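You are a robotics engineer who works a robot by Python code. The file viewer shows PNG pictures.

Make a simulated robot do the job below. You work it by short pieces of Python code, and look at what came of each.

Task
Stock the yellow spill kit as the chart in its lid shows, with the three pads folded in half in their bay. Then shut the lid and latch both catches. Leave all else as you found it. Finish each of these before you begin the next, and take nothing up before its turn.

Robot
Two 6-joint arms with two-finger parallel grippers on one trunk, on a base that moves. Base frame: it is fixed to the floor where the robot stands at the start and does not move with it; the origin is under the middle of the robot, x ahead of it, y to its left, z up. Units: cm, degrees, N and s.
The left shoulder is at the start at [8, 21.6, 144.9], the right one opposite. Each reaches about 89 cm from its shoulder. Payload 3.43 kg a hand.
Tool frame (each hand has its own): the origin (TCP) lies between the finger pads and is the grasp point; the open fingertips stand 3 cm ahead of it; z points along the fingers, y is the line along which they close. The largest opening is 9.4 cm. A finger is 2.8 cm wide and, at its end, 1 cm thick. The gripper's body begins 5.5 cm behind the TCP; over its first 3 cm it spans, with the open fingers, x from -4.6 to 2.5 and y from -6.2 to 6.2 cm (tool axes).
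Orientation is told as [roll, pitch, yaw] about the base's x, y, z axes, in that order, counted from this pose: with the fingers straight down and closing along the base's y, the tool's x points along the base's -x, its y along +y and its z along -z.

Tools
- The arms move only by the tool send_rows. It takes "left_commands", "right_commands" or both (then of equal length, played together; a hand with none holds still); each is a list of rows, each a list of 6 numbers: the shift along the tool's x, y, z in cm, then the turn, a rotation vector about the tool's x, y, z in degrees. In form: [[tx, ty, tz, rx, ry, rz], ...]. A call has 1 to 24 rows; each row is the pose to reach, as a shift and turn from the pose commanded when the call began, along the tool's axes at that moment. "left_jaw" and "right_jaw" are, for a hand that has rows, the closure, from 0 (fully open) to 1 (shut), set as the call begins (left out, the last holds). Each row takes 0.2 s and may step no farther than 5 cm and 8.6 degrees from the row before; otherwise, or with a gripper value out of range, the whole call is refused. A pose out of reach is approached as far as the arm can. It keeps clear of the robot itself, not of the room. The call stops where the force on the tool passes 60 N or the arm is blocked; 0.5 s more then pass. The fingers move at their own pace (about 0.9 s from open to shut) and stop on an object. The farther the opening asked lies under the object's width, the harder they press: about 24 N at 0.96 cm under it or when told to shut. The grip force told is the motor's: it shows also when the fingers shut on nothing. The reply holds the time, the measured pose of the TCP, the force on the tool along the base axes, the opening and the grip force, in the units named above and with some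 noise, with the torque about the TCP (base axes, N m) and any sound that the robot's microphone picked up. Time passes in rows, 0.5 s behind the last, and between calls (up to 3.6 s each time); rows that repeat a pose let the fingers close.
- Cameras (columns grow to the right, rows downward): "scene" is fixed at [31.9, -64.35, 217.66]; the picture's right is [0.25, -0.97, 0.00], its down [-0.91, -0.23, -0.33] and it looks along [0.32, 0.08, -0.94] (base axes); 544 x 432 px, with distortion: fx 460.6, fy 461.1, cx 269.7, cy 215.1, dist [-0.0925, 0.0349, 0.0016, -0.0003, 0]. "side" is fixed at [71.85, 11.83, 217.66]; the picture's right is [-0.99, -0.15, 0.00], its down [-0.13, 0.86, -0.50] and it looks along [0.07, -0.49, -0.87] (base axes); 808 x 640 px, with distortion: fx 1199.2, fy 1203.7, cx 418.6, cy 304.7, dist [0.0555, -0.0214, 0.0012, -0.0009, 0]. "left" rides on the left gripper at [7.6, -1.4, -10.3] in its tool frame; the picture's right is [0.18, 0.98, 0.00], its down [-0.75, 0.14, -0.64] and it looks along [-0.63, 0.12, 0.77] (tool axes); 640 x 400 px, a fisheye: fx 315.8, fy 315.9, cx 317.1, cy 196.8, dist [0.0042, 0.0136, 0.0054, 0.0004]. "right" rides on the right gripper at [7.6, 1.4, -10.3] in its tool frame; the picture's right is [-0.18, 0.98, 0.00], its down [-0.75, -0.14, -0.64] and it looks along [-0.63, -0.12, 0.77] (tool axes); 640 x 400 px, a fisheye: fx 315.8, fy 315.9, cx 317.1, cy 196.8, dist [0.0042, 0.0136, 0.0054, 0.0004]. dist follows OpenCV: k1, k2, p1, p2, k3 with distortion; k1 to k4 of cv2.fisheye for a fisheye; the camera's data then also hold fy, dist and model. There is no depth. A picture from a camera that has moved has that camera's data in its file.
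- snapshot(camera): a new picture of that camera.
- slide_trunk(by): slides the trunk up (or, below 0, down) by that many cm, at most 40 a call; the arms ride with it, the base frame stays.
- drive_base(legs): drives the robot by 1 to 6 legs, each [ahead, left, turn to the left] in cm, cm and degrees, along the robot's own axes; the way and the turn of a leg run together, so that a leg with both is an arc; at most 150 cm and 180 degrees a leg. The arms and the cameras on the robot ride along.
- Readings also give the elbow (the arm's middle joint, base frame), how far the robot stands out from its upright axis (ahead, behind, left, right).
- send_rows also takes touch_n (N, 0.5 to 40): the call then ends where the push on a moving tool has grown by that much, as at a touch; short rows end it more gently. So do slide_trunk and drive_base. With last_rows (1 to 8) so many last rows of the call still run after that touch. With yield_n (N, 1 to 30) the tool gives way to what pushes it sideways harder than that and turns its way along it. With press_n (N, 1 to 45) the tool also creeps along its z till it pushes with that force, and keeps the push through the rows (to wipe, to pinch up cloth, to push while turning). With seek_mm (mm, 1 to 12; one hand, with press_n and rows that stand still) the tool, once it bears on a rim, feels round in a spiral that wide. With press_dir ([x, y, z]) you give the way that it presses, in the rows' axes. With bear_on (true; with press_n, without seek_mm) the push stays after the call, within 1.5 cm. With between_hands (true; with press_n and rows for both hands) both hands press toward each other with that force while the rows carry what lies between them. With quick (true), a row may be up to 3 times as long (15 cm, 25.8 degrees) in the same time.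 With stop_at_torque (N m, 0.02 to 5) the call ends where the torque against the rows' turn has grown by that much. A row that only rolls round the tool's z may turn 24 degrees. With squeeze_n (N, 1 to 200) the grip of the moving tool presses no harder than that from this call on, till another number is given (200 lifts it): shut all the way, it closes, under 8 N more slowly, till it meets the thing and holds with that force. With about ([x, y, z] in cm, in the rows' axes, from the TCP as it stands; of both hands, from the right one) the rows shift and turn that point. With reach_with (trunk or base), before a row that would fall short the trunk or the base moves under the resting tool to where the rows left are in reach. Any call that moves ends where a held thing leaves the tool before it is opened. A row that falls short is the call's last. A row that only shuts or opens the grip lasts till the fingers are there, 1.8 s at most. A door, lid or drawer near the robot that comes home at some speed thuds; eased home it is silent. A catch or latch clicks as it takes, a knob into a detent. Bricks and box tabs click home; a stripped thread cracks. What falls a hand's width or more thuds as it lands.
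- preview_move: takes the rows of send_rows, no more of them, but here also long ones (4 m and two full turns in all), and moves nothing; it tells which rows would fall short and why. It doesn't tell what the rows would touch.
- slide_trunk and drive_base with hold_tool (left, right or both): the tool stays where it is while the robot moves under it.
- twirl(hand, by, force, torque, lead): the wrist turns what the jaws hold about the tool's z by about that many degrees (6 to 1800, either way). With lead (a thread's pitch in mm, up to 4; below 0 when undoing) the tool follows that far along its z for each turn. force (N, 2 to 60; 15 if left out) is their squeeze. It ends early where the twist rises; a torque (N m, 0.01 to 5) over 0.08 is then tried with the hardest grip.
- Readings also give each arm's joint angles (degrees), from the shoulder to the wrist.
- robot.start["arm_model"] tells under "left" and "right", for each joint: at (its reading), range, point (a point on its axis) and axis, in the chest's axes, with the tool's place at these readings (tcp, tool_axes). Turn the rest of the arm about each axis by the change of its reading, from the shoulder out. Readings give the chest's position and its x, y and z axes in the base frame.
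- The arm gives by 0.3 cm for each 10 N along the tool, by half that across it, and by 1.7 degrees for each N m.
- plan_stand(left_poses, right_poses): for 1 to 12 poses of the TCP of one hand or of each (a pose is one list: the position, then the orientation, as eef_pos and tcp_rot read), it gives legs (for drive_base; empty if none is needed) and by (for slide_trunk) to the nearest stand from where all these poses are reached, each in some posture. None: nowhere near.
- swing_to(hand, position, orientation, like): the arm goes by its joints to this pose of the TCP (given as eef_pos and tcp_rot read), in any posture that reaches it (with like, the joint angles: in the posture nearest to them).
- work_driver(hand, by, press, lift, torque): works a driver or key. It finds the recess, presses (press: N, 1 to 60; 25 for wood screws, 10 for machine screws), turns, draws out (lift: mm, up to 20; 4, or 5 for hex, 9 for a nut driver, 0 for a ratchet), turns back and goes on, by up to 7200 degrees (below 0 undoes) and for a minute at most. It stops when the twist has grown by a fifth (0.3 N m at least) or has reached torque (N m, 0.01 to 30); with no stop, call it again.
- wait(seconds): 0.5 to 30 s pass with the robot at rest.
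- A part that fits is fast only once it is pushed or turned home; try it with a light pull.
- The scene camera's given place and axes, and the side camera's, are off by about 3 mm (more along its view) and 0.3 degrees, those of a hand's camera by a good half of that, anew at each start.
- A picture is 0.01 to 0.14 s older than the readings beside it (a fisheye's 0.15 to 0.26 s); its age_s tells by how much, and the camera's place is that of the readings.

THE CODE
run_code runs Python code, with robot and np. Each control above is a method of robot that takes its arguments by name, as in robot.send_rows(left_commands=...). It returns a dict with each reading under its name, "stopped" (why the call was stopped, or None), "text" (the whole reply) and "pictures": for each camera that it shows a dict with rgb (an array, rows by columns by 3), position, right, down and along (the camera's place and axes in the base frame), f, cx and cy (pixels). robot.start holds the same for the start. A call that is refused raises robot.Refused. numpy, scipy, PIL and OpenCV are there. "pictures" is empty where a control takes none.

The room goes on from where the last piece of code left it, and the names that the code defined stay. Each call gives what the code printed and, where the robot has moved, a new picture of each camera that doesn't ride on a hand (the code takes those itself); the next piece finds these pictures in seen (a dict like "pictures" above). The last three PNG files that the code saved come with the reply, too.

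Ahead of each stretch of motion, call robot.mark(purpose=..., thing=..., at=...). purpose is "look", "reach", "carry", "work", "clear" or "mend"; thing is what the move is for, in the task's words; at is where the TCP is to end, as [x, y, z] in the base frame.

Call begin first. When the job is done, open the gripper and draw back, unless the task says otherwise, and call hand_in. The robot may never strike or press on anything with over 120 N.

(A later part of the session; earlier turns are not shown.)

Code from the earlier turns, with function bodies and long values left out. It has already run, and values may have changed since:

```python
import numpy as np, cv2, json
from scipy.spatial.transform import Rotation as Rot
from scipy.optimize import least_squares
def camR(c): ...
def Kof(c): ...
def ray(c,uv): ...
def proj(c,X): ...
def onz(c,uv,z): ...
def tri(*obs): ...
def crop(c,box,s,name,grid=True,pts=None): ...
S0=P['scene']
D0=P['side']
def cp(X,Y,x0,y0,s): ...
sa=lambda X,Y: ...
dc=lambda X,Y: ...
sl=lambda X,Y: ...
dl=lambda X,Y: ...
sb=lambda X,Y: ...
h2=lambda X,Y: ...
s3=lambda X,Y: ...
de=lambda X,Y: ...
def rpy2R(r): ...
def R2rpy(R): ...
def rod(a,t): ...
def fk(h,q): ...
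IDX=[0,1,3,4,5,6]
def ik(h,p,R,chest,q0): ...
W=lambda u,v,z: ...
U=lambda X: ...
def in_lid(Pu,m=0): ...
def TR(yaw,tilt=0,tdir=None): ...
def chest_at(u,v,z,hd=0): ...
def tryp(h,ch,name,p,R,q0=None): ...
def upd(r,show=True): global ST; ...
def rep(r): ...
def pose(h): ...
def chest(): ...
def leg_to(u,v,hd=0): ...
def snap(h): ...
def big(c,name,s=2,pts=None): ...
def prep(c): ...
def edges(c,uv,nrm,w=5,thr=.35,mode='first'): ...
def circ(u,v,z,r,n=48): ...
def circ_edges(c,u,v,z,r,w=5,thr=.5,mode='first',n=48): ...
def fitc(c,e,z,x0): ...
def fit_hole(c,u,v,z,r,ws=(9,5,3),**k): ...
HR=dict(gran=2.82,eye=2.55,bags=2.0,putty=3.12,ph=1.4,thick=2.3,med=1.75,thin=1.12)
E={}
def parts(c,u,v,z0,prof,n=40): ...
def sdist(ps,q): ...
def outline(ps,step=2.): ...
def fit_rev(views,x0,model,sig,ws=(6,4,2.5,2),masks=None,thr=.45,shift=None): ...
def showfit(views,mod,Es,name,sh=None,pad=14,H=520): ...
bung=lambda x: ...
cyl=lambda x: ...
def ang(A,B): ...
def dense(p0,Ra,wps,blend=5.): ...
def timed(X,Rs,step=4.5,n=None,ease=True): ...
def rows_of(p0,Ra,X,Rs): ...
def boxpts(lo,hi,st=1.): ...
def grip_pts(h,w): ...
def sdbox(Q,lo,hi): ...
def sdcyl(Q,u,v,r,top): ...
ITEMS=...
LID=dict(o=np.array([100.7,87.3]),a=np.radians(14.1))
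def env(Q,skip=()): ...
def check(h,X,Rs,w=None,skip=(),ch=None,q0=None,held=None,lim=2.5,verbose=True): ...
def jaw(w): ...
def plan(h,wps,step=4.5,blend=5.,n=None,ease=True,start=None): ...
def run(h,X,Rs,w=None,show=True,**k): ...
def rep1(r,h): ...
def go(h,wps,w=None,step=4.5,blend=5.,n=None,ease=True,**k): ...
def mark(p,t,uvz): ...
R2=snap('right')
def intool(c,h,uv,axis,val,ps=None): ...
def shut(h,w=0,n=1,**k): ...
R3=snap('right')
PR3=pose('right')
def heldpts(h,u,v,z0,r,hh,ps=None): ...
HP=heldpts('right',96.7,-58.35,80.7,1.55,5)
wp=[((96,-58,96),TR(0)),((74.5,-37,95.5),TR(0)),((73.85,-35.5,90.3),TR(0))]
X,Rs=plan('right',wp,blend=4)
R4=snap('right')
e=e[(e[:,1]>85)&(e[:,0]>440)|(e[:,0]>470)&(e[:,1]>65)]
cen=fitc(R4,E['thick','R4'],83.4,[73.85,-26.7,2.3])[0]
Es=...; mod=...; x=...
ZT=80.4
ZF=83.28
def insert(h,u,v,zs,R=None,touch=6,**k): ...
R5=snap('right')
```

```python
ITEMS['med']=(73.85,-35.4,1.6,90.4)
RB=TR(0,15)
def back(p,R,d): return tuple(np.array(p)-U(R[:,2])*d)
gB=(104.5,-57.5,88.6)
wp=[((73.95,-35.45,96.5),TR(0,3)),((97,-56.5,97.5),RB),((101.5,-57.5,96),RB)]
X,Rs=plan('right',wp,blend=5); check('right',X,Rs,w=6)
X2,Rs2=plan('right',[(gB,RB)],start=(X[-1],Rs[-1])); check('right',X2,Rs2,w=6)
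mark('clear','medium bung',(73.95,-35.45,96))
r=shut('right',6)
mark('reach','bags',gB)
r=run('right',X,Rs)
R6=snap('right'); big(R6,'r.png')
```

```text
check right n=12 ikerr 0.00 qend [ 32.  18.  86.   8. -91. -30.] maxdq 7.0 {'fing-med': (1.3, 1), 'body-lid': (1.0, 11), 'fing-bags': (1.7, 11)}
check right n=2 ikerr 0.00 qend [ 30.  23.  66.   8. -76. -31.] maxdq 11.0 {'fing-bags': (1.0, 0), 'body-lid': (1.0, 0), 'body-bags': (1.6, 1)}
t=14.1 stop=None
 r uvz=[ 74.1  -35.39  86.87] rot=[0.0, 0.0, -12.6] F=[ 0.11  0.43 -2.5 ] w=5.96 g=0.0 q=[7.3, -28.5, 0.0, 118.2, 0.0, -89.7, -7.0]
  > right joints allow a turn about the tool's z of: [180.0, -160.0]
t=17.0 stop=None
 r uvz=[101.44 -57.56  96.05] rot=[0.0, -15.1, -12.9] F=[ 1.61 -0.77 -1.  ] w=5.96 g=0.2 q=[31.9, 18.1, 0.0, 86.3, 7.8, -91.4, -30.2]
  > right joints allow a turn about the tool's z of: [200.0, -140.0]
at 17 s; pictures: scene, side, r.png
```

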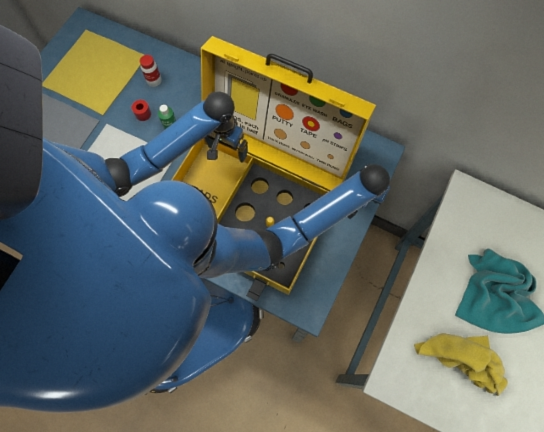

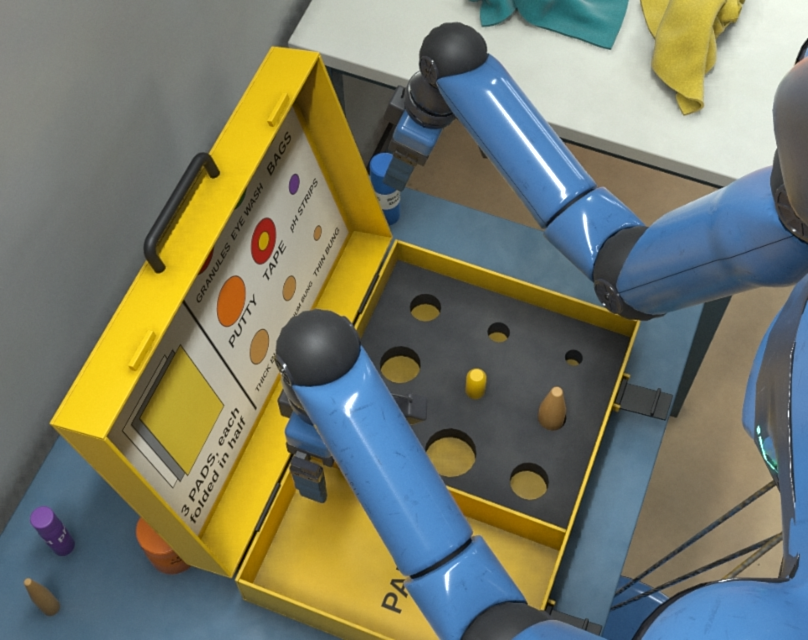

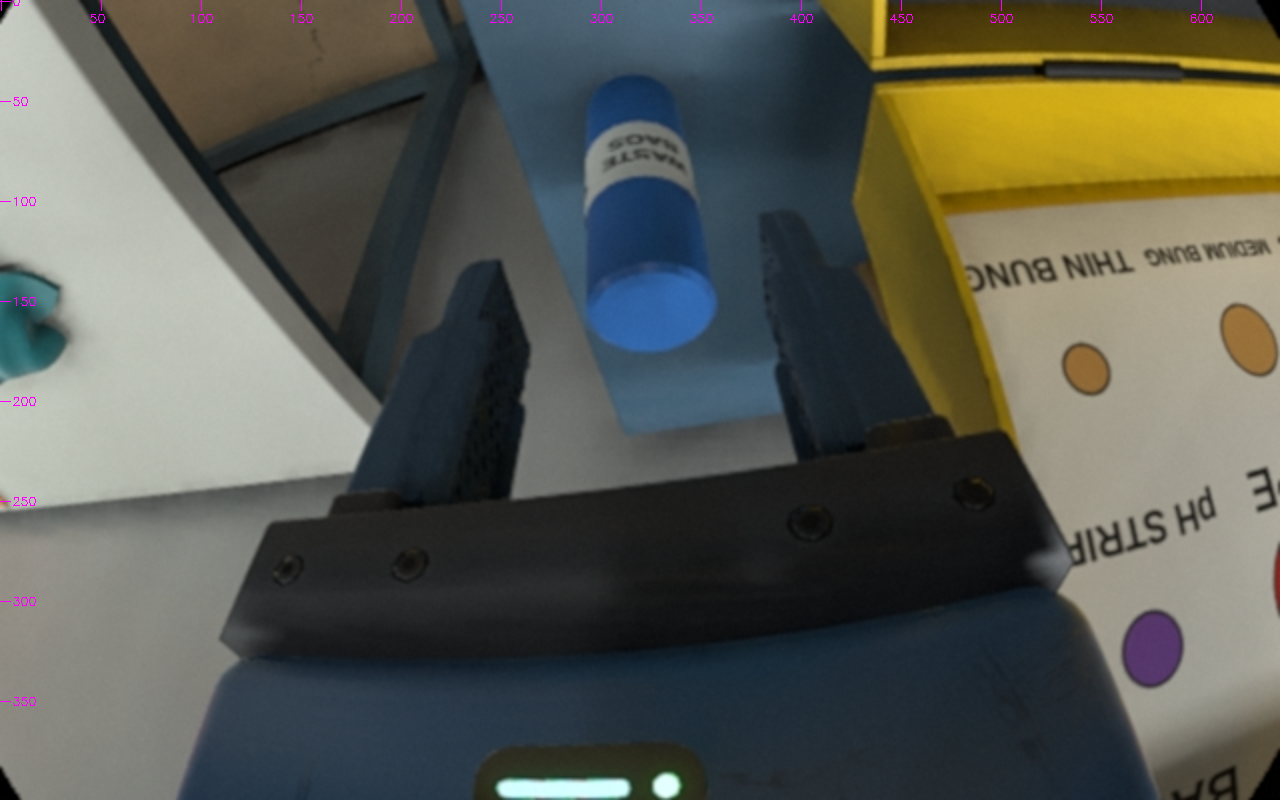

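```python
mod=lambda x:(x[0],x[1],ZT,[(0,x[2]),(x[3],x[2])])
x,Es,sh=fit_rev([R6,R2],[104.6,-57.4,1.85,11.3],mod,np.array([1,1,.3,1]),masks=[None,lambda q:q[:,1]<228]); print(x); XBag=x
showfit([R6,R2],mod(x),Es,'a.png')
crop(R6,(400,100,480,180),10,'b.png')
for z in(80.4,83,85,88): print(z,U(onz(R6,(429,133),z)),U(onz(R6,(441,158),z)))
print(U(onz(R6,(312,217),ZT)))
```

```text
[104.64 -57.41   1.85  11.31]
80.4 [115.78 -47.11  80.4 ] [120.29 -45.18  80.4 ]
83 [113.09 -48.09  83.  ] [117.1  -46.38  83.  ]
85 [111.02 -48.85  85.  ] [114.65 -47.3   85.  ]
88 [107.92 -49.98  88.  ] [110.97 -48.67  88.  ]
[129.19 -62.64  80.4 ]
at 17 s; pictures: a.png, b.png
```

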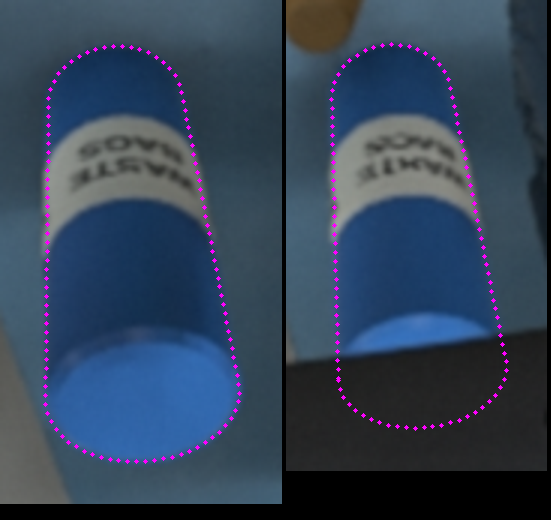

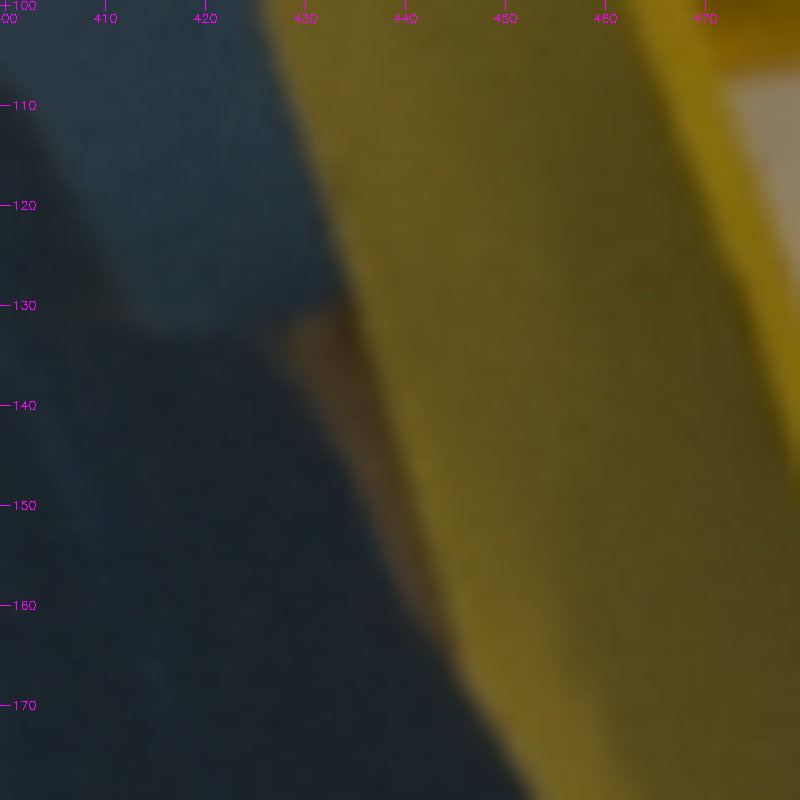

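```python
gB=(104.7,-57.55,88.6)
r=go('right',[((103.9,-57.55,92.5),RB),(gB,RB)],step=3.5,blend=2)
r=shut('right',0)
R7=snap('right'); PR7=pose('right')
x,Es,sh=fit_rev([R7],XBag,mod,np.array([1,1,.03,.01]),masks=[lambda q:q[:,1]<100]); print(x,x[:2]-U(PR7[0])[:2]); OFF=x[:2]-U(PR7[0])[:2]
crop(R7,(160,0,480,280),3,'a.png',pts=outline(parts(R7,*mod(x)),4)[0])
HP=heldpts('right',x[0],x[1],ZT,1.85,11.3)
hb=np.array([93.87,-44.12])-OFF
wp=[((103,-57.3,97.5),RB),((95,-46,97.5),RB),((hb[0],hb[1],92.7),RB)]
X,Rs=plan('right',wp,blend=3); check('right',X,Rs,held=HP,skip=('bags',))
```

```text
t=18.1 stop=None
 r uvz=[104.62 -57.51  88.57] rot=[0.1, -15.1, -12.4] F=[-2.32  0.3   0.5 ] w=5.96 g=0.2 q=[30.0, 23.0, 0.0, 65.4, 7.7, -75.5, -30.9]
  > right joints allow a turn about the tool's z of: [200.0, -140.0]
t=19.3 stop=None
 r uvz=[104.59 -57.56  88.6 ] rot=[0.2, -15.1, -12.5] F=[-1.92 -0.12  0.  ] w=4.12 g=23.8 q=[30.1, 23.1, 0.0, 65.4, 7.9, -75.6, -31.0]
  > right joints allow a turn about the tool's z of: [200.0, -140.0]
[104.6  -57.51   1.89  11.31] [0.   0.05]
check right n=8 ikerr 0.00 qend [ 19.  -2. 106.   5. -90. -18.] maxdq 10.0 {'body-lid': (0.2, 2), 'held-table': (1.5, 0), 'fing-lid': (0.8, 3), 'held-kit': (1.9, 3), 'held-lid': (0.9, 3), 'held-foam': (0.9, 7)}
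at 19 s; pictures: scene, side, a.png
```

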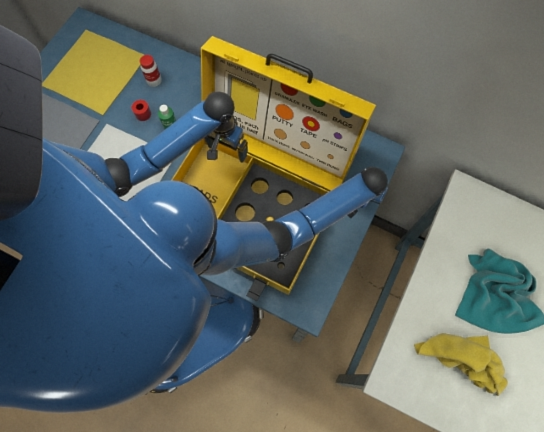

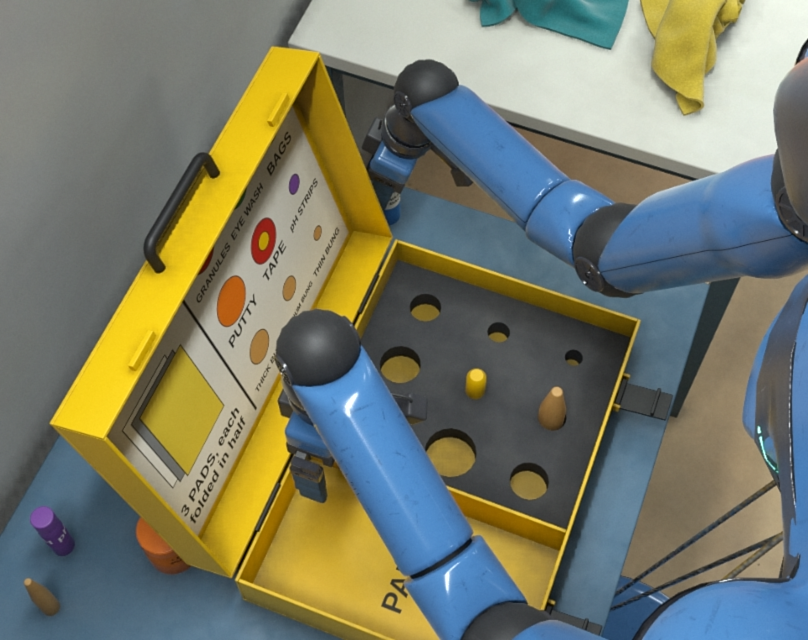

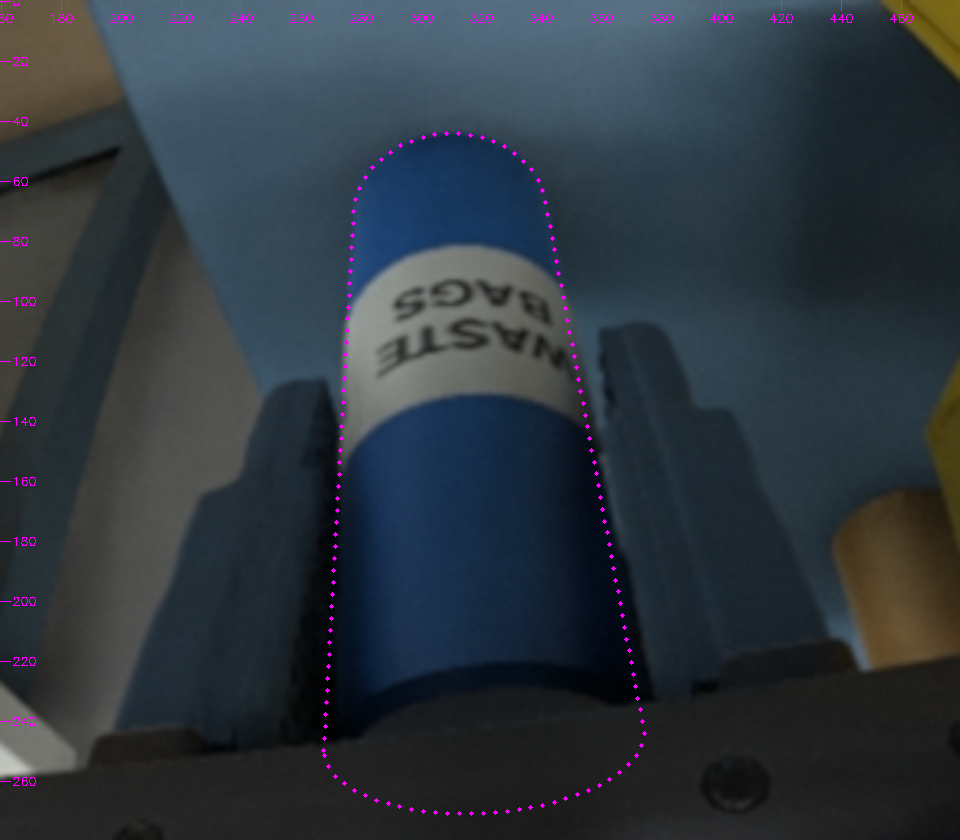

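```python
s_=robot.snapshot(camera='right'); print(s_['text'],s_['taken']); R7b=s_['pictures']['right']
def bright(c,g=.6): return (255*(c['rgb']/255.)**g).astype(np.uint8)
pf=lambda h,pts:(pose(h)[0]+np.array(pts)@pose(h)[1].T)
pts=proj(R7b,pf('right',[[x_,y_,z_] for x_ in(-1.3,1.3) for y_ in(-2.06,2.06) for z_ in(3,2,1,0,-1,-2,-3)]))
crop(bright(R7b),(220,80,420,270),6,'a.png',pts=pts)
big(R7b,'r.png')
m2=lambda x:(x[0],x[1],ZT,[(0,x[2]),(4.6,x[2])])
x,Es,sh=fit_rev([R7b],[117.5,-46.5,2.1],m2,np.array([3,3,.03]),ws=(14,8,4,2),masks=[lambda q:(q[:,1]<218)&(q[:,0]<470)]); print(x); XThick=x
showfit([R7b],m2(x),Es,'b.png')
```

```text
taken 
[117.34 -46.3    2.1 ]
at 19 s; pictures: a.png, r.png, b.png
```

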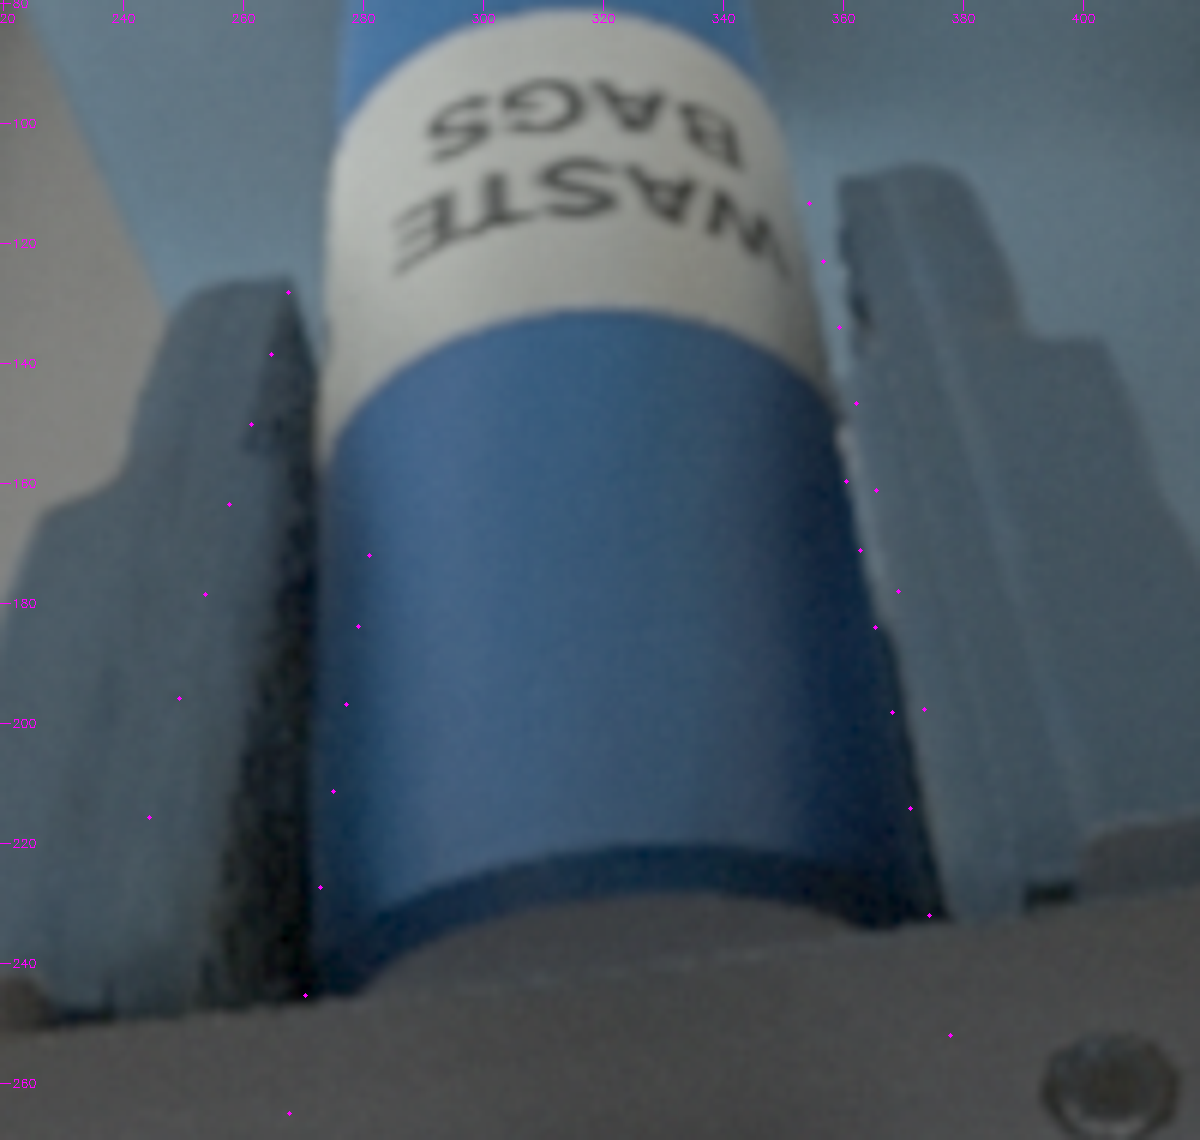

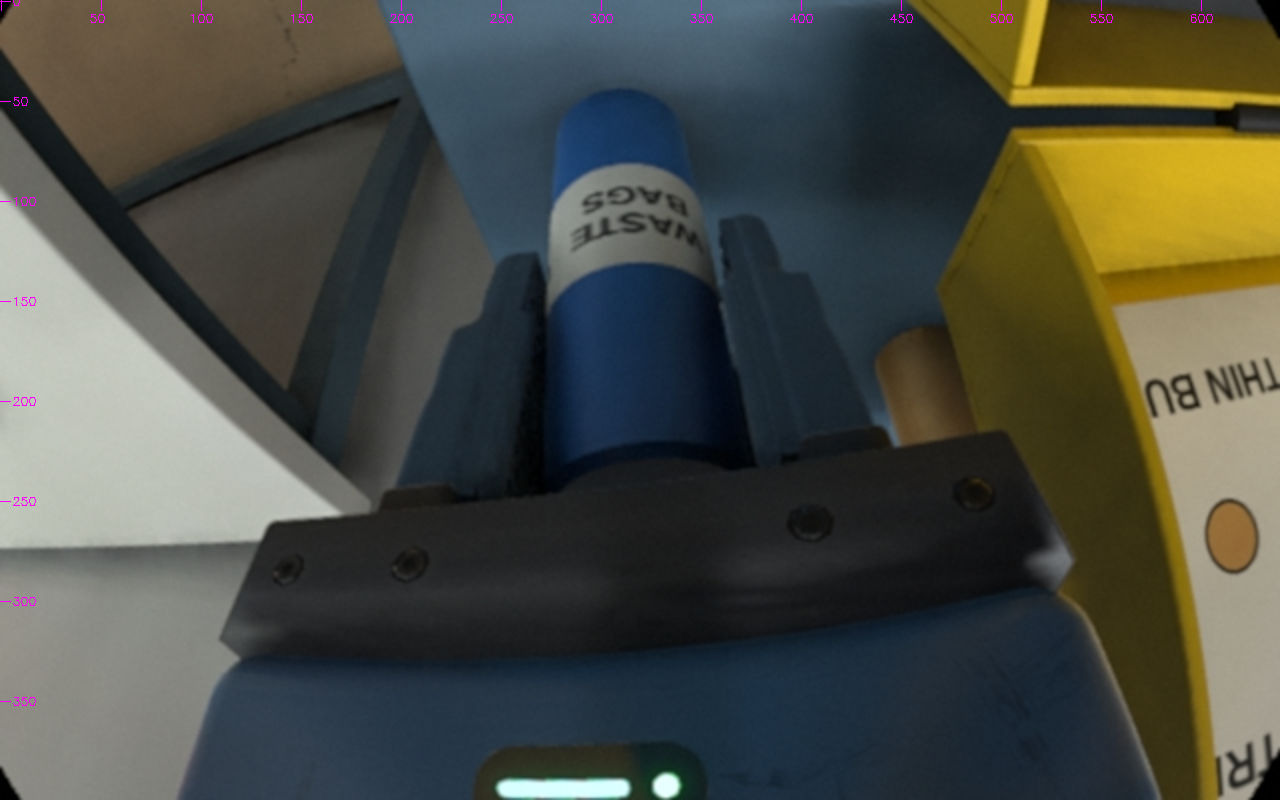

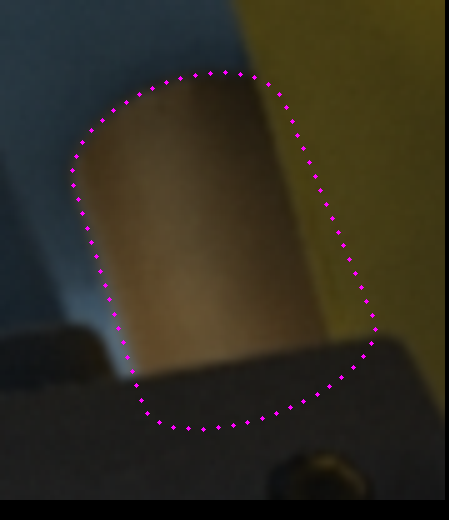

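```python
ITEMS['thick']=(117.35,-46.4,2.1,90.2)
mark('carry','bags',(hb[0],hb[1],89.1))
r=go('right',[((104.4,-57.6,90.2),RB)])
R8=snap('right'); crop(bright(R8),(160,0,480,280),3,'a.png')
```

```text
t=20.0 stop=None
 r uvz=[104.42 -57.58  90.23] rot=[-0.1, -14.6, -12.9] F=[-1.13  0.46 -2.2 ] w=4.12 g=23.7 q=[30.0, 22.5, 0.0, 69.2, 7.2, -79.0, -29.9]
  > right joints allow a turn about the tool's z of: [200.0, -140.0]
at 20 s; pictures: scene, side, a.png
```

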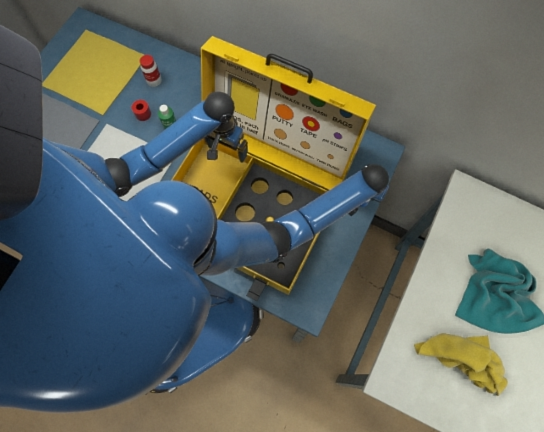

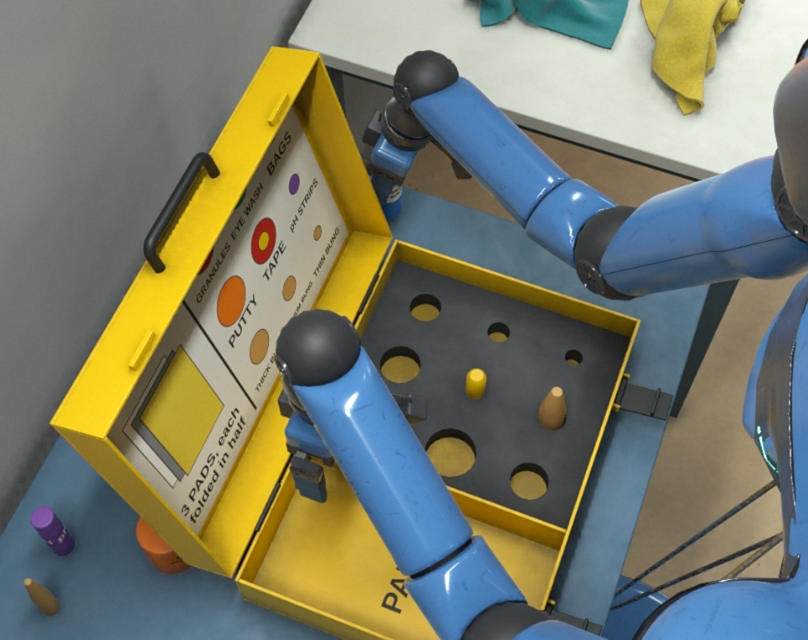

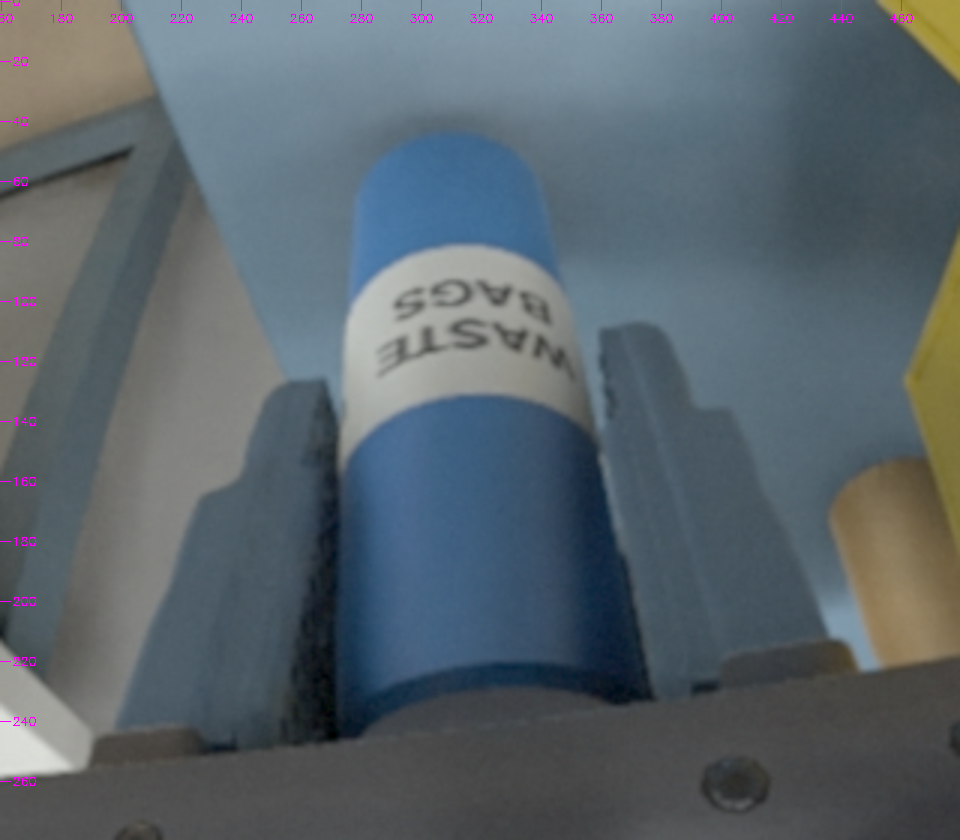

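```python
CMD={}
def base(h):
    p,R=pose(h)
    if CMD.get(h) is None: return p,R
    pc,Rc=CMD[h]
    if np.linalg.norm(pc-p)>2 or ang(Rc,R)>6: return p,R
    return pc,Rc
def setcmd(h,r,x,R,g=.3):
    p,Rm=pose(h)
    if r['stopped']: CMD[h]=None; return
    F=np.linalg.norm(r[h+'_wrist_force']); g=g if F<5 else 0
    CMD[h]=(x+g*(p-x),R@Rot.from_rotvec(g*Rot.from_matrix(R.T@Rm).as_rotvec()).as_matrix())
def plan(h,wps,step=4.5,blend=5.,n=None,ease=True,start=None):
    p0,Ra=start or base(h); return timed(*dense(p0,Ra,wps,blend),step,n,ease)
def run(h,X,Rs,w=None,show=True,**k):
    i=0
    while i<len(X):
        m=len(X)-i; m=m if m<=24 else int(np.ceil(m/np.ceil(m/24)))
        p0,Ra=base(h) if i==0 else (X[i-1],Rs[i-1]); a={h+'_commands':rows_of(p0,Ra,X[i:i+m],Rs[i:i+m])}
        if w is not None: a[h+'_jaw']=jaw(w)
        r=upd(robot.send_rows(**a,**k),False); i+=m
        if r['stopped']: break
    setcmd(h,r,X[-1],Rs[-1])
    if any(a in k for a in('press_n','yield_n')): CMD[h]=None
    if show: rep1(r,h)
    return r
_rep=rep
def rep(r):
    r=dict(r); r['text']='\n'.join(l for l in r['text'].split('\n') if 'joints allow' not in l and not l.startswith('stopped in')); _rep(r)
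wp=[((99,-57.3,97.8),RB),((94.3,-47,97.5),RB),((hb[0],hb[1],92.7),RB)]
X,Rs=plan('right',wp,blend=3); check('right',X,Rs,held=HP,skip=('bags',))
r=run('right',X,Rs)
R9=snap('right'); PR9=pose('right')
def holefit(c,k,p,mask=None,ws=(6,4,3),mode='first'):
    x=np.array([p[0],p[1],HR[k]])
    for w in ws:
        e=circ_edges(c,x[0],x[1],ZF,HR[k],w,thr=.3,n=96,mode=mode)
        if mask is not None: e=e[mask(e)]
        Xp=U(onz(c,e,ZF))[:,:2]; s=least_squares(lambda y:np.linalg.norm(Xp-y,axis=1)-HR[k],x[:2],loss='cauchy',f_scale=.04); x[:2]=s.x
    return x[:2],np.median(np.abs(s.fun)),e
crop(bright(R9),(160,0,640,280),3,'a.png',pts=np.vstack([proj(R9,circ(93.87,-44.12,ZF,2.0)),proj(R9,circ(93.87,-35.32,ZF,2.55))]))
```

```text
check right n=7 ikerr 0.00 qend [ 19.  -2. 106.   5. -90. -18.] maxdq 11.0 {'body-lid': (1.0, 0), 'held-kit': (1.4, 4), 'held-foam': (0.9, 6)}
t=21.9 stop=None
 r uvz=[ 93.81 -44.19  92.56] rot=[-0.1, -15.3, -12.5] F=[-1.65  0.96 -2.6 ] w=4.11 g=24.2 q=[19.3, -2.7, 0.0, 106.2, 4.9, -89.1, -18.4]
at 22 s; pictures: scene, side, a.png
```

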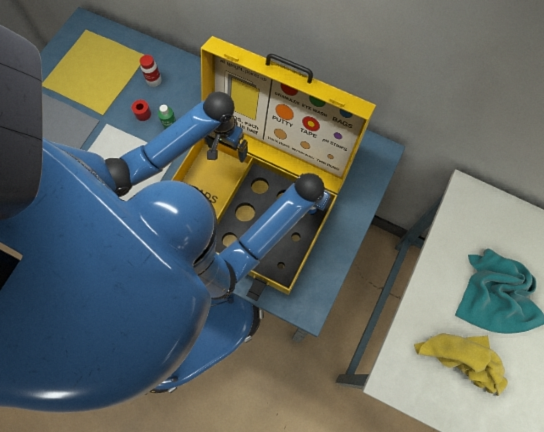

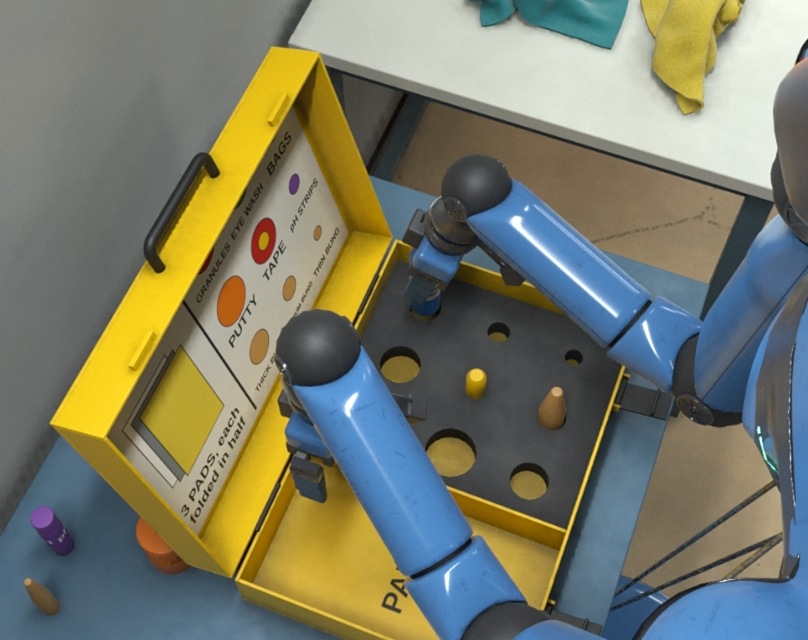

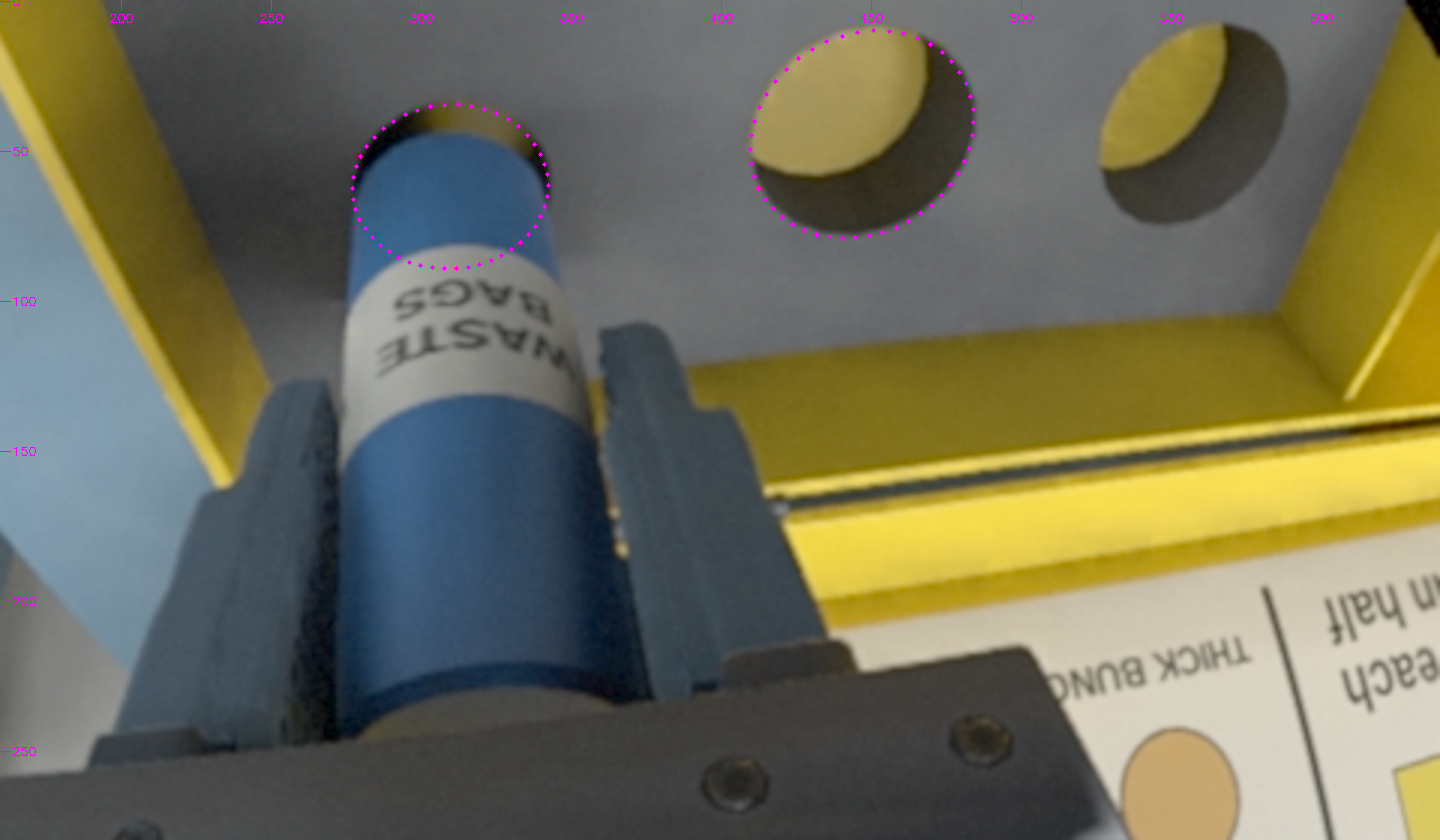

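```python
he,m,e=holefit(R9,'eye',(93.87,-35.32)); print('eye',he,m)
hq,m,e=holefit(R9,'bags',(93.8,-44.12),mask=lambda e:e[:,1]<55,ws=(3,2)); print('bags',hq,m,len(e))
def foot(c,ps,psg,x0,r,hh,mask,z0=None,sr=.02,ws=(5,3,2)):
    """fit foot of held upright thing; height of foot from rise of TCP since the grasp"""
    z=(ZT if z0 is None else z0)+ps[0][2]-psg[0][2]; m=lambda x:(x[0],x[1],z,[(0,x[2]),(hh,x[2])])
    x,Es,sh=fit_rev([c],[x0[0],x0[1],r],m,np.array([1,1,sr]),masks=[mask],ws=ws,thr=.3); return x,z,m(x),Es
x,z,md,Es=foot(R9,PR9,PR7,(93.8,-44.14),1.86,3,lambda q:q[:,1]<75,ws=(3,2,2)); print('foot',x,z)
d=(hq+he+[0,-8.8])/2-x[:2]; print(d)
t=U(base('right')[0])[:2]+d
r=insert('right',t[0],t[1],[92.0,91.2,90.3,89.5,88.9],R=base('right')[1])
```

```text
eye [ 93.77 -35.31] 0.015188930781323107
bags [ 93.84 -44.06] 0.012972731364982781 39
foot [ 93.77 -44.14   1.87] 84.36000000000001
[0.04 0.06]
t=23.7 stop=None
 r uvz=[ 93.9  -44.19  89.12] rot=[0.0, -15.4, -12.6] F=[ 0.18 -0.78  2.6 ] w=4.11 g=23.9 q=[19.3, -2.9, 0.0, 100.2, 5.0, -82.8, -18.9]
at 24 s; pictures: scene, side
```

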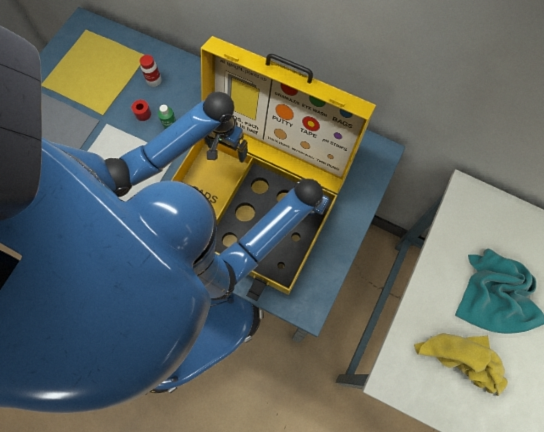

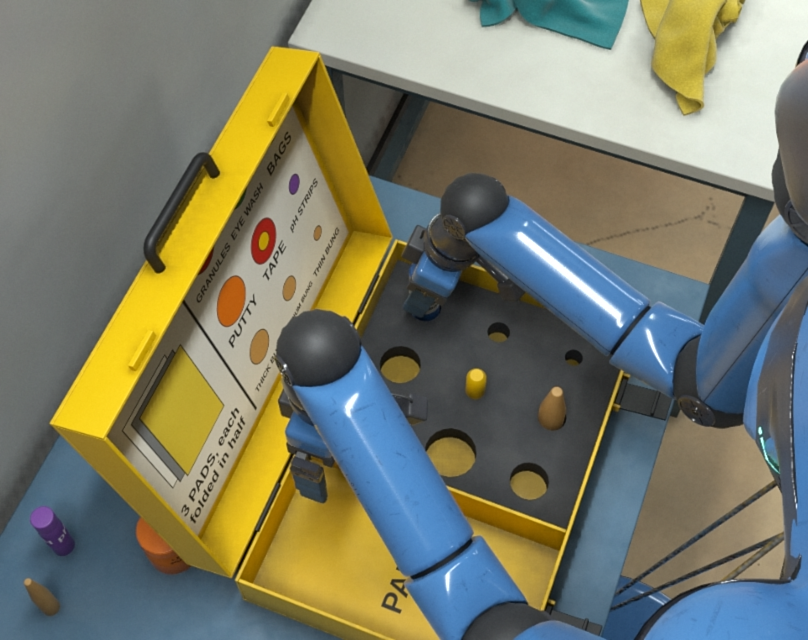

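```python
ITEMS['bags']=(93.85,-44.15,1.9,92.3)
_env=env
def env(Q,skip=()):
    o=_env(Q,skip); o['table']=sdbox(Q,(60.5,-63.2,77),(130,71,80.5)); o['foam']=sdbox(Q,(68,-50,80),(100.3,-21,83.3)); return {k:v for k,v in o.items() if k not in skip}
def bestq(h,p,R,ch):
    out=[]
    for s in ([0,30,0,70,0,-80,0],[0,30,0,60,60,-80,-80],[0,30,0,60,-60,-80,80],[0,30,0,60,60,-80,80],[0,30,0,60,-60,-80,-80]):
        r=ik(h,p,R,ch,s); out.append(r)
        if r[1]<.02: break
    return min(out,key=lambda r:r[1])[0]
def ev(h,p,R,ch,w,skip=()):
    q=bestq(h,W(*p),R,ch); e,res,qs=check(h,[W(*p)],[R],w=w,skip=skip,ch=ch,q0=q,verbose=False,lim=4)
    res={k:v for k,v in res.items() if k not in(('fing','foam'),('fing','table'))}
    k=min(res,key=lambda k:res[k][0]) if res else None
    return round(e,2),(res[k][0] if k else 4),k,np.round(qs[0][IDX]).astype(int).tolist()
def slant(u,v,zlow,phi,t,flip=False):
    tr=np.radians(t); d=3*np.sin(tr)-1.4*np.cos(tr); d=max(d,0); ph=np.radians(phi)
    return (u-d*np.cos(ph),v-d*np.sin(ph),zlow+3*np.cos(tr)+1.4*np.sin(tr)),TR(phi+180*flip,t,phi)
import time; t0=time.time()
for nm,ch in dict(now128=chest_at(48.4,-11.8,128,.45),right=chest_at(50,-26,132,0),right2=chest_at(50,-28,130,10)).items():
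  for t in (25,35,45,55):
    for phi in (55,70,85):
        p,R=slant(117.35,-46.4,82.9,phi,t); o=ev('right',p,R,ch,6.5,skip=('thick',))
        if o[0]<1 and o[1]>0: print(nm,t,phi,o)
print(time.time()-t0)
```

```text
now128 45 70 (np.float64(0.0), 0.1, ('body', 'lid'), [27, 54, 27, 45, -88, -101])
now128 55 70 (np.float64(0.76), 0.7, ('body', 'lid'), [30, 58, 12, 54, -85, -111])
right 35 85 (np.float64(0.0), 0.9, ('body', 'lid'), [11, 44, 42, 35, -90, -97])
right 45 70 (np.float64(0.0), 0.1, ('body', 'lid'), [14, 35, 54, 45, -85, -86])
right 45 85 (np.float64(0.0), 1.8, ('body', 'lid'), [14, 48, 30, 44, -88, -105])
right 55 70 (np.float64(0.0), 0.7, ('body', 'lid'), [17, 36, 47, 55, -84, -94])
right 55 85 (np.float64(0.74), 2.2, ('body', 'lid'), [17, 54, 12, 53, -84, -115])
right2 35 85 (np.float64(0.0), 0.9, ('body', 'lid'), [21, 35, 63, 35, -100, -91])
right2 45 70 (np.float64(0.0), 0.1, ('body', 'lid'), [25, 28, 70, 45, -92, -81])
right2 45 85 (np.float64(0.0), 1.8, ('body', 'lid'), [25, 36, 56, 45, -98, -95])
right2 55 70 (np.float64(0.0), 0.7, ('body', 'lid'), [28, 28, 65, 55, -90, -86])
right2 55 85 (np.float64(0.0), 2.2, ('body', 'lid'), [27, 38, 47, 54, -97, -101])
1.0501577854156494
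at 24 s; pictures: none, as the robot has not moved
```

```python
def triU(*o): X,e=tri(*o); return U(X),e
print('lid low back corner R',triU((R7b,(469,146)),(R6,(426.5,99)),(R2,(447,163))))
print('lid low front corner R',triU((R7b,(505,66)),(R6,(437,42)),(R2,(447,149))))
print('kit top back corner R',triU((R7b,(505,51)),(R6,(436,35)),(R2,(448,141)),(R3,(508,226))))
print('kit top front corner R',triU((R4,(42,107)),(R5,(1,135))))
def prev(h,wps,**k):
    p0,Ra=base(h); rows=rows_of(p0,Ra,[W(*w[0]) for w in wps],[w[1] for w in wps]); r=robot.preview_move(**{h+'_commands':rows}); return r['text']
for t in (35,):
  for phi in (-60,-30,-10,0,15,30,90,105):
    p,R=slant(73.85,-26.5,83.5,phi,t)
    print(t,phi,'now',ev('right',p,R,chest(),5.6,('thick',)),'| pickstand',ev('right',p,R,chest_at(50,-27,133),5.6,('thick',))[::3])
    if phi in(-30,0,15): print('   ',prev('right',[((85,-40,100),RB),((p[0],p[1],97),R),(p,R)]))
```

```text
lid low back corner R (array([100.86, -51.76,  90.98]), [0.9, 1.03, 1.41])
lid low front corner R (array([100.63, -49.92,  87.72]), [0.01, 0.1, 0.09])
kit top back corner R (array([100.29, -49.73,  87.29]), [0.05, 0.07, 0.07, 0.15])
kit top front corner R (array([ 67.68, -50.19,  87.23]), [0.02, 0.02])
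35 -60 now (np.float64(0.0), 0.4, ('fing', 'kit'), [-57, -23, 108, -31, -101, 115]) | pickstand (np.float64(5.1), [-73, -8, 114, -32, -115, 118])
35 -30 now (np.float64(0.0), 0.2, ('fing', 'kit'), [-62, -32, 113, -35, -84, 97]) | pickstand (np.float64(0.53), [-79, -11, 119, -37, -115, 95])
    every row is in reach
35 -10 now (np.float64(0.0), 0.4, ('fing', 'kit'), [-59, -39, 116, -35, -68, 80]) | pickstand (np.float64(0.0), [-81, -17, 125, -36, -105, 80])
35 0 now (np.float64(0.0), 0.7, ('fing', 'kit'), [-52, -42, 117, -33, -57, 67]) | pickstand (np.float64(0.0), [-81, -20, 127, -35, -99, 73])
    every row is in reach
35 15 now (np.float64(0.0), 0.7, ('fing', 'kit'), [-32, -44, 117, -16, -40, 27]) | pickstand (np.float64(0.0), [-78, -26, 131, -31, -88, 59])
    every row is in reach
35 30 now (np.float64(0.0), 0.0, ('body', 'med'), [-4, -44, 117, 21, -43, -37]) | pickstand (np.float64(0.0), [-72, -30, 134, -23, -77, 42])
35 90 now (np.float64(0.0), 0.2, ('cam', 'med'), [18, -26, 110, 33, -95, -108]) | pickstand (np.float64(0.0), [-31, -27, 132, 29, -85, -56])
35 105 now (np.float64(0.0), 0.3, ('cam', 'med'), [15, -22, 107, 31, -102, -117]) | pickstand (np.float64(0.0), [-28, -22, 128, 34, -96, -70])
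at 24 s; pictures: scene, side
```

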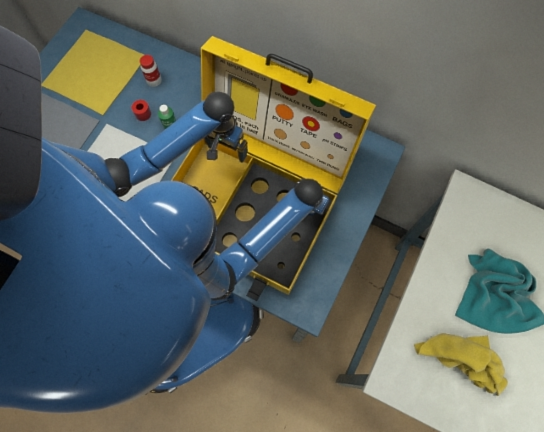

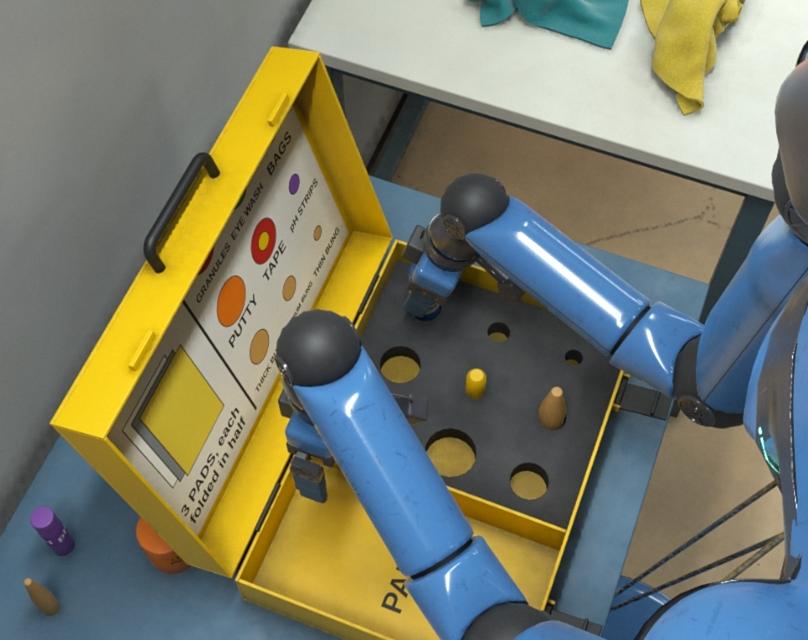

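```python
print('white table corner',triU((S0,s3(1367,510)),(D0,dl(776,35))))
LID['o']=np.array([100.55,87.6])
def plan2(wl,wr,step=4.5,blend=5.,ease=True):
    dl_=dense(*base('left'),wl,blend); dr_=dense(*base('right'),wr,blend)
    n=max(len(timed(*dl_,step,None,ease)[0]),len(timed(*dr_,step,None,ease)[0]))
    return timed(*dl_,step,n,ease),timed(*dr_,step,n,ease)
def run2(PL,PRr,wl=None,wr=None,show=True,**k):
    i=0;N=len(PL[0]); PP=dict(left=PL,right=PRr)
    while i<N:
        m=N-i; m=m if m<=24 else int(np.ceil(m/np.ceil(m/24))); a={}
        for h,w in(('left',wl),('right',wr)):
            X,Rs=PP[h]; p0,Ra=base(h) if i==0 else (X[i-1],Rs[i-1]); a[h+'_commands']=rows_of(p0,Ra,X[i:i+m],Rs[i:i+m])
            if w is not None: a[h+'_jaw']=jaw(w)
        r=upd(robot.send_rows(**a,**k),False); i+=m
        if r['stopped']: break
    for h in PP:
        setcmd(h,r,PP[h][0][-1],PP[h][1][-1])
        if any(a in k for a in('press_n','yield_n')): CMD[h]=None
    if show: rep(r)
    return r
wl=[((92,-6,104),TR(0,15)),((94,16,111),TR(0,30))]
wr=[((92.5,-44.2,97),RB),((92,-49,103),TR(20,25)),((96,-52,109),TR(40,35))]
PL,PRr=plan2(wl,wr); check('left',*PL); check('right',*PRr,w=6.5)
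ch=chest_at(49.5,-27,131.5)
for phi,t in((85,35),(90,35),(90,38),(95,35)):
    p,R=slant(117.35,-46.4,82.9,phi,t); print(phi,t,ev('right',p,R,ch,6.5,('thick',)))
```

```text
white table corner (array([130.73, -81.72,  79.61]), [0.08, 0.08])
check left n=10 ikerr 0.00 qend [  12.   -0.  136.    6. -106.   -9.] maxdq 9.0 {}
check right n=10 ikerr 0.00 qend [  41.   14.  111.   38. -113.  -62.] maxdq 9.0 {'fing-kit': (1.3, 0), 'fing-bags': (1.3, 1)}
85 35 (np.float64(0.0), 1.1, ('body', 'lid'), [10, 45, 42, 35, -90, -96])
90 35 (np.float64(0.0), 1.3, ('fore', 'lid'), [10, 49, 35, 34, -90, -102])
90 38 (np.float64(0.0), 1.9, ('body', 'lid'), [11, 50, 30, 37, -89, -104])
95 35 (np.float64(0.0), 1.2, ('fore', 'lid'), [9, 54, 24, 34, -88, -109])
at 24 s; pictures: none, as the robot has not moved
```

```python
for uv in [(182,392),(175,377),(165,370),(172,420),(78,341),(50,348),(31,395)]:
    print(uv,onz(S0,uv,5)[:2],onz(S0,uv,15)[:2],onz(S0,uv,25)[:2])
wr=[((92.5,-44.2,97),RB),((92,-49,102),TR(20,25)),((96,-52,107.5),TR(40,35))]
PL,PRr=plan2(wl,wr); check('right',*PRr,w=6.5)
mark('clear','bags',(96,-52,107.5))
shut('right',6.5)
r=run2(PL,PRr)
```

```text
(182, 392) [ 15.21 -29.07] [ 16.   -30.73] [ 16.78 -32.39]
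(175, 377) [ 20.42 -24.19] [ 20.96 -26.08] [ 21.5  -27.97]
(165, 370) [ 22.1  -18.98] [ 22.56 -21.12] [ 23.02 -23.25]
(172, 420) [  3.09 -28.32] [  4.45 -30.01] [  5.8  -31.71]
(78, 341) [23.6  23.56] [23.99 19.43] [24.39 15.29]
(50, 348) [17.23 35.03] [17.92 30.36] [18.61 25.69]
(31, 395) [-3.98 35.67] [-2.3  30.96] [-0.61 26.26]
check right n=10 ikerr 0.00 qend [  41.   13.  110.   37. -111.  -63.] maxdq 9.0 {'fing-kit': (1.3, 0), 'fing-bags': (1.3, 1)}
t=24.9 stop=None
 r uvz=[ 93.93 -44.2   89.08] rot=[0.0, -15.2, -12.6] F=[-0.2  -0.04 -1.3 ] w=6.51 g=0.0 q=[19.3, -2.9, 0.0, 100.2, 4.9, -82.9, -18.9]
t=27.4 stop=None
 l uvz=[ 93.96  15.98 111.06] rot=[-0.2, -30.0, -12.8] F=[-0.79 -0.59  0.1 ] w=9.4 g=0.0 q=[12.3, -0.3, 0.0, 136.2, 6.9, -106.5, -9.3]
 r uvz=[ 96.03 -51.99 107.45] rot=[-0.1, -34.8, 27.6] F=[-0.46  0.21 -1.5 ] w=6.51 g=0.2 q=[41.1, 12.7, 0.0, 109.9, 37.3, -111.4, -63.4]
at 27 s; pictures: scene, side
```

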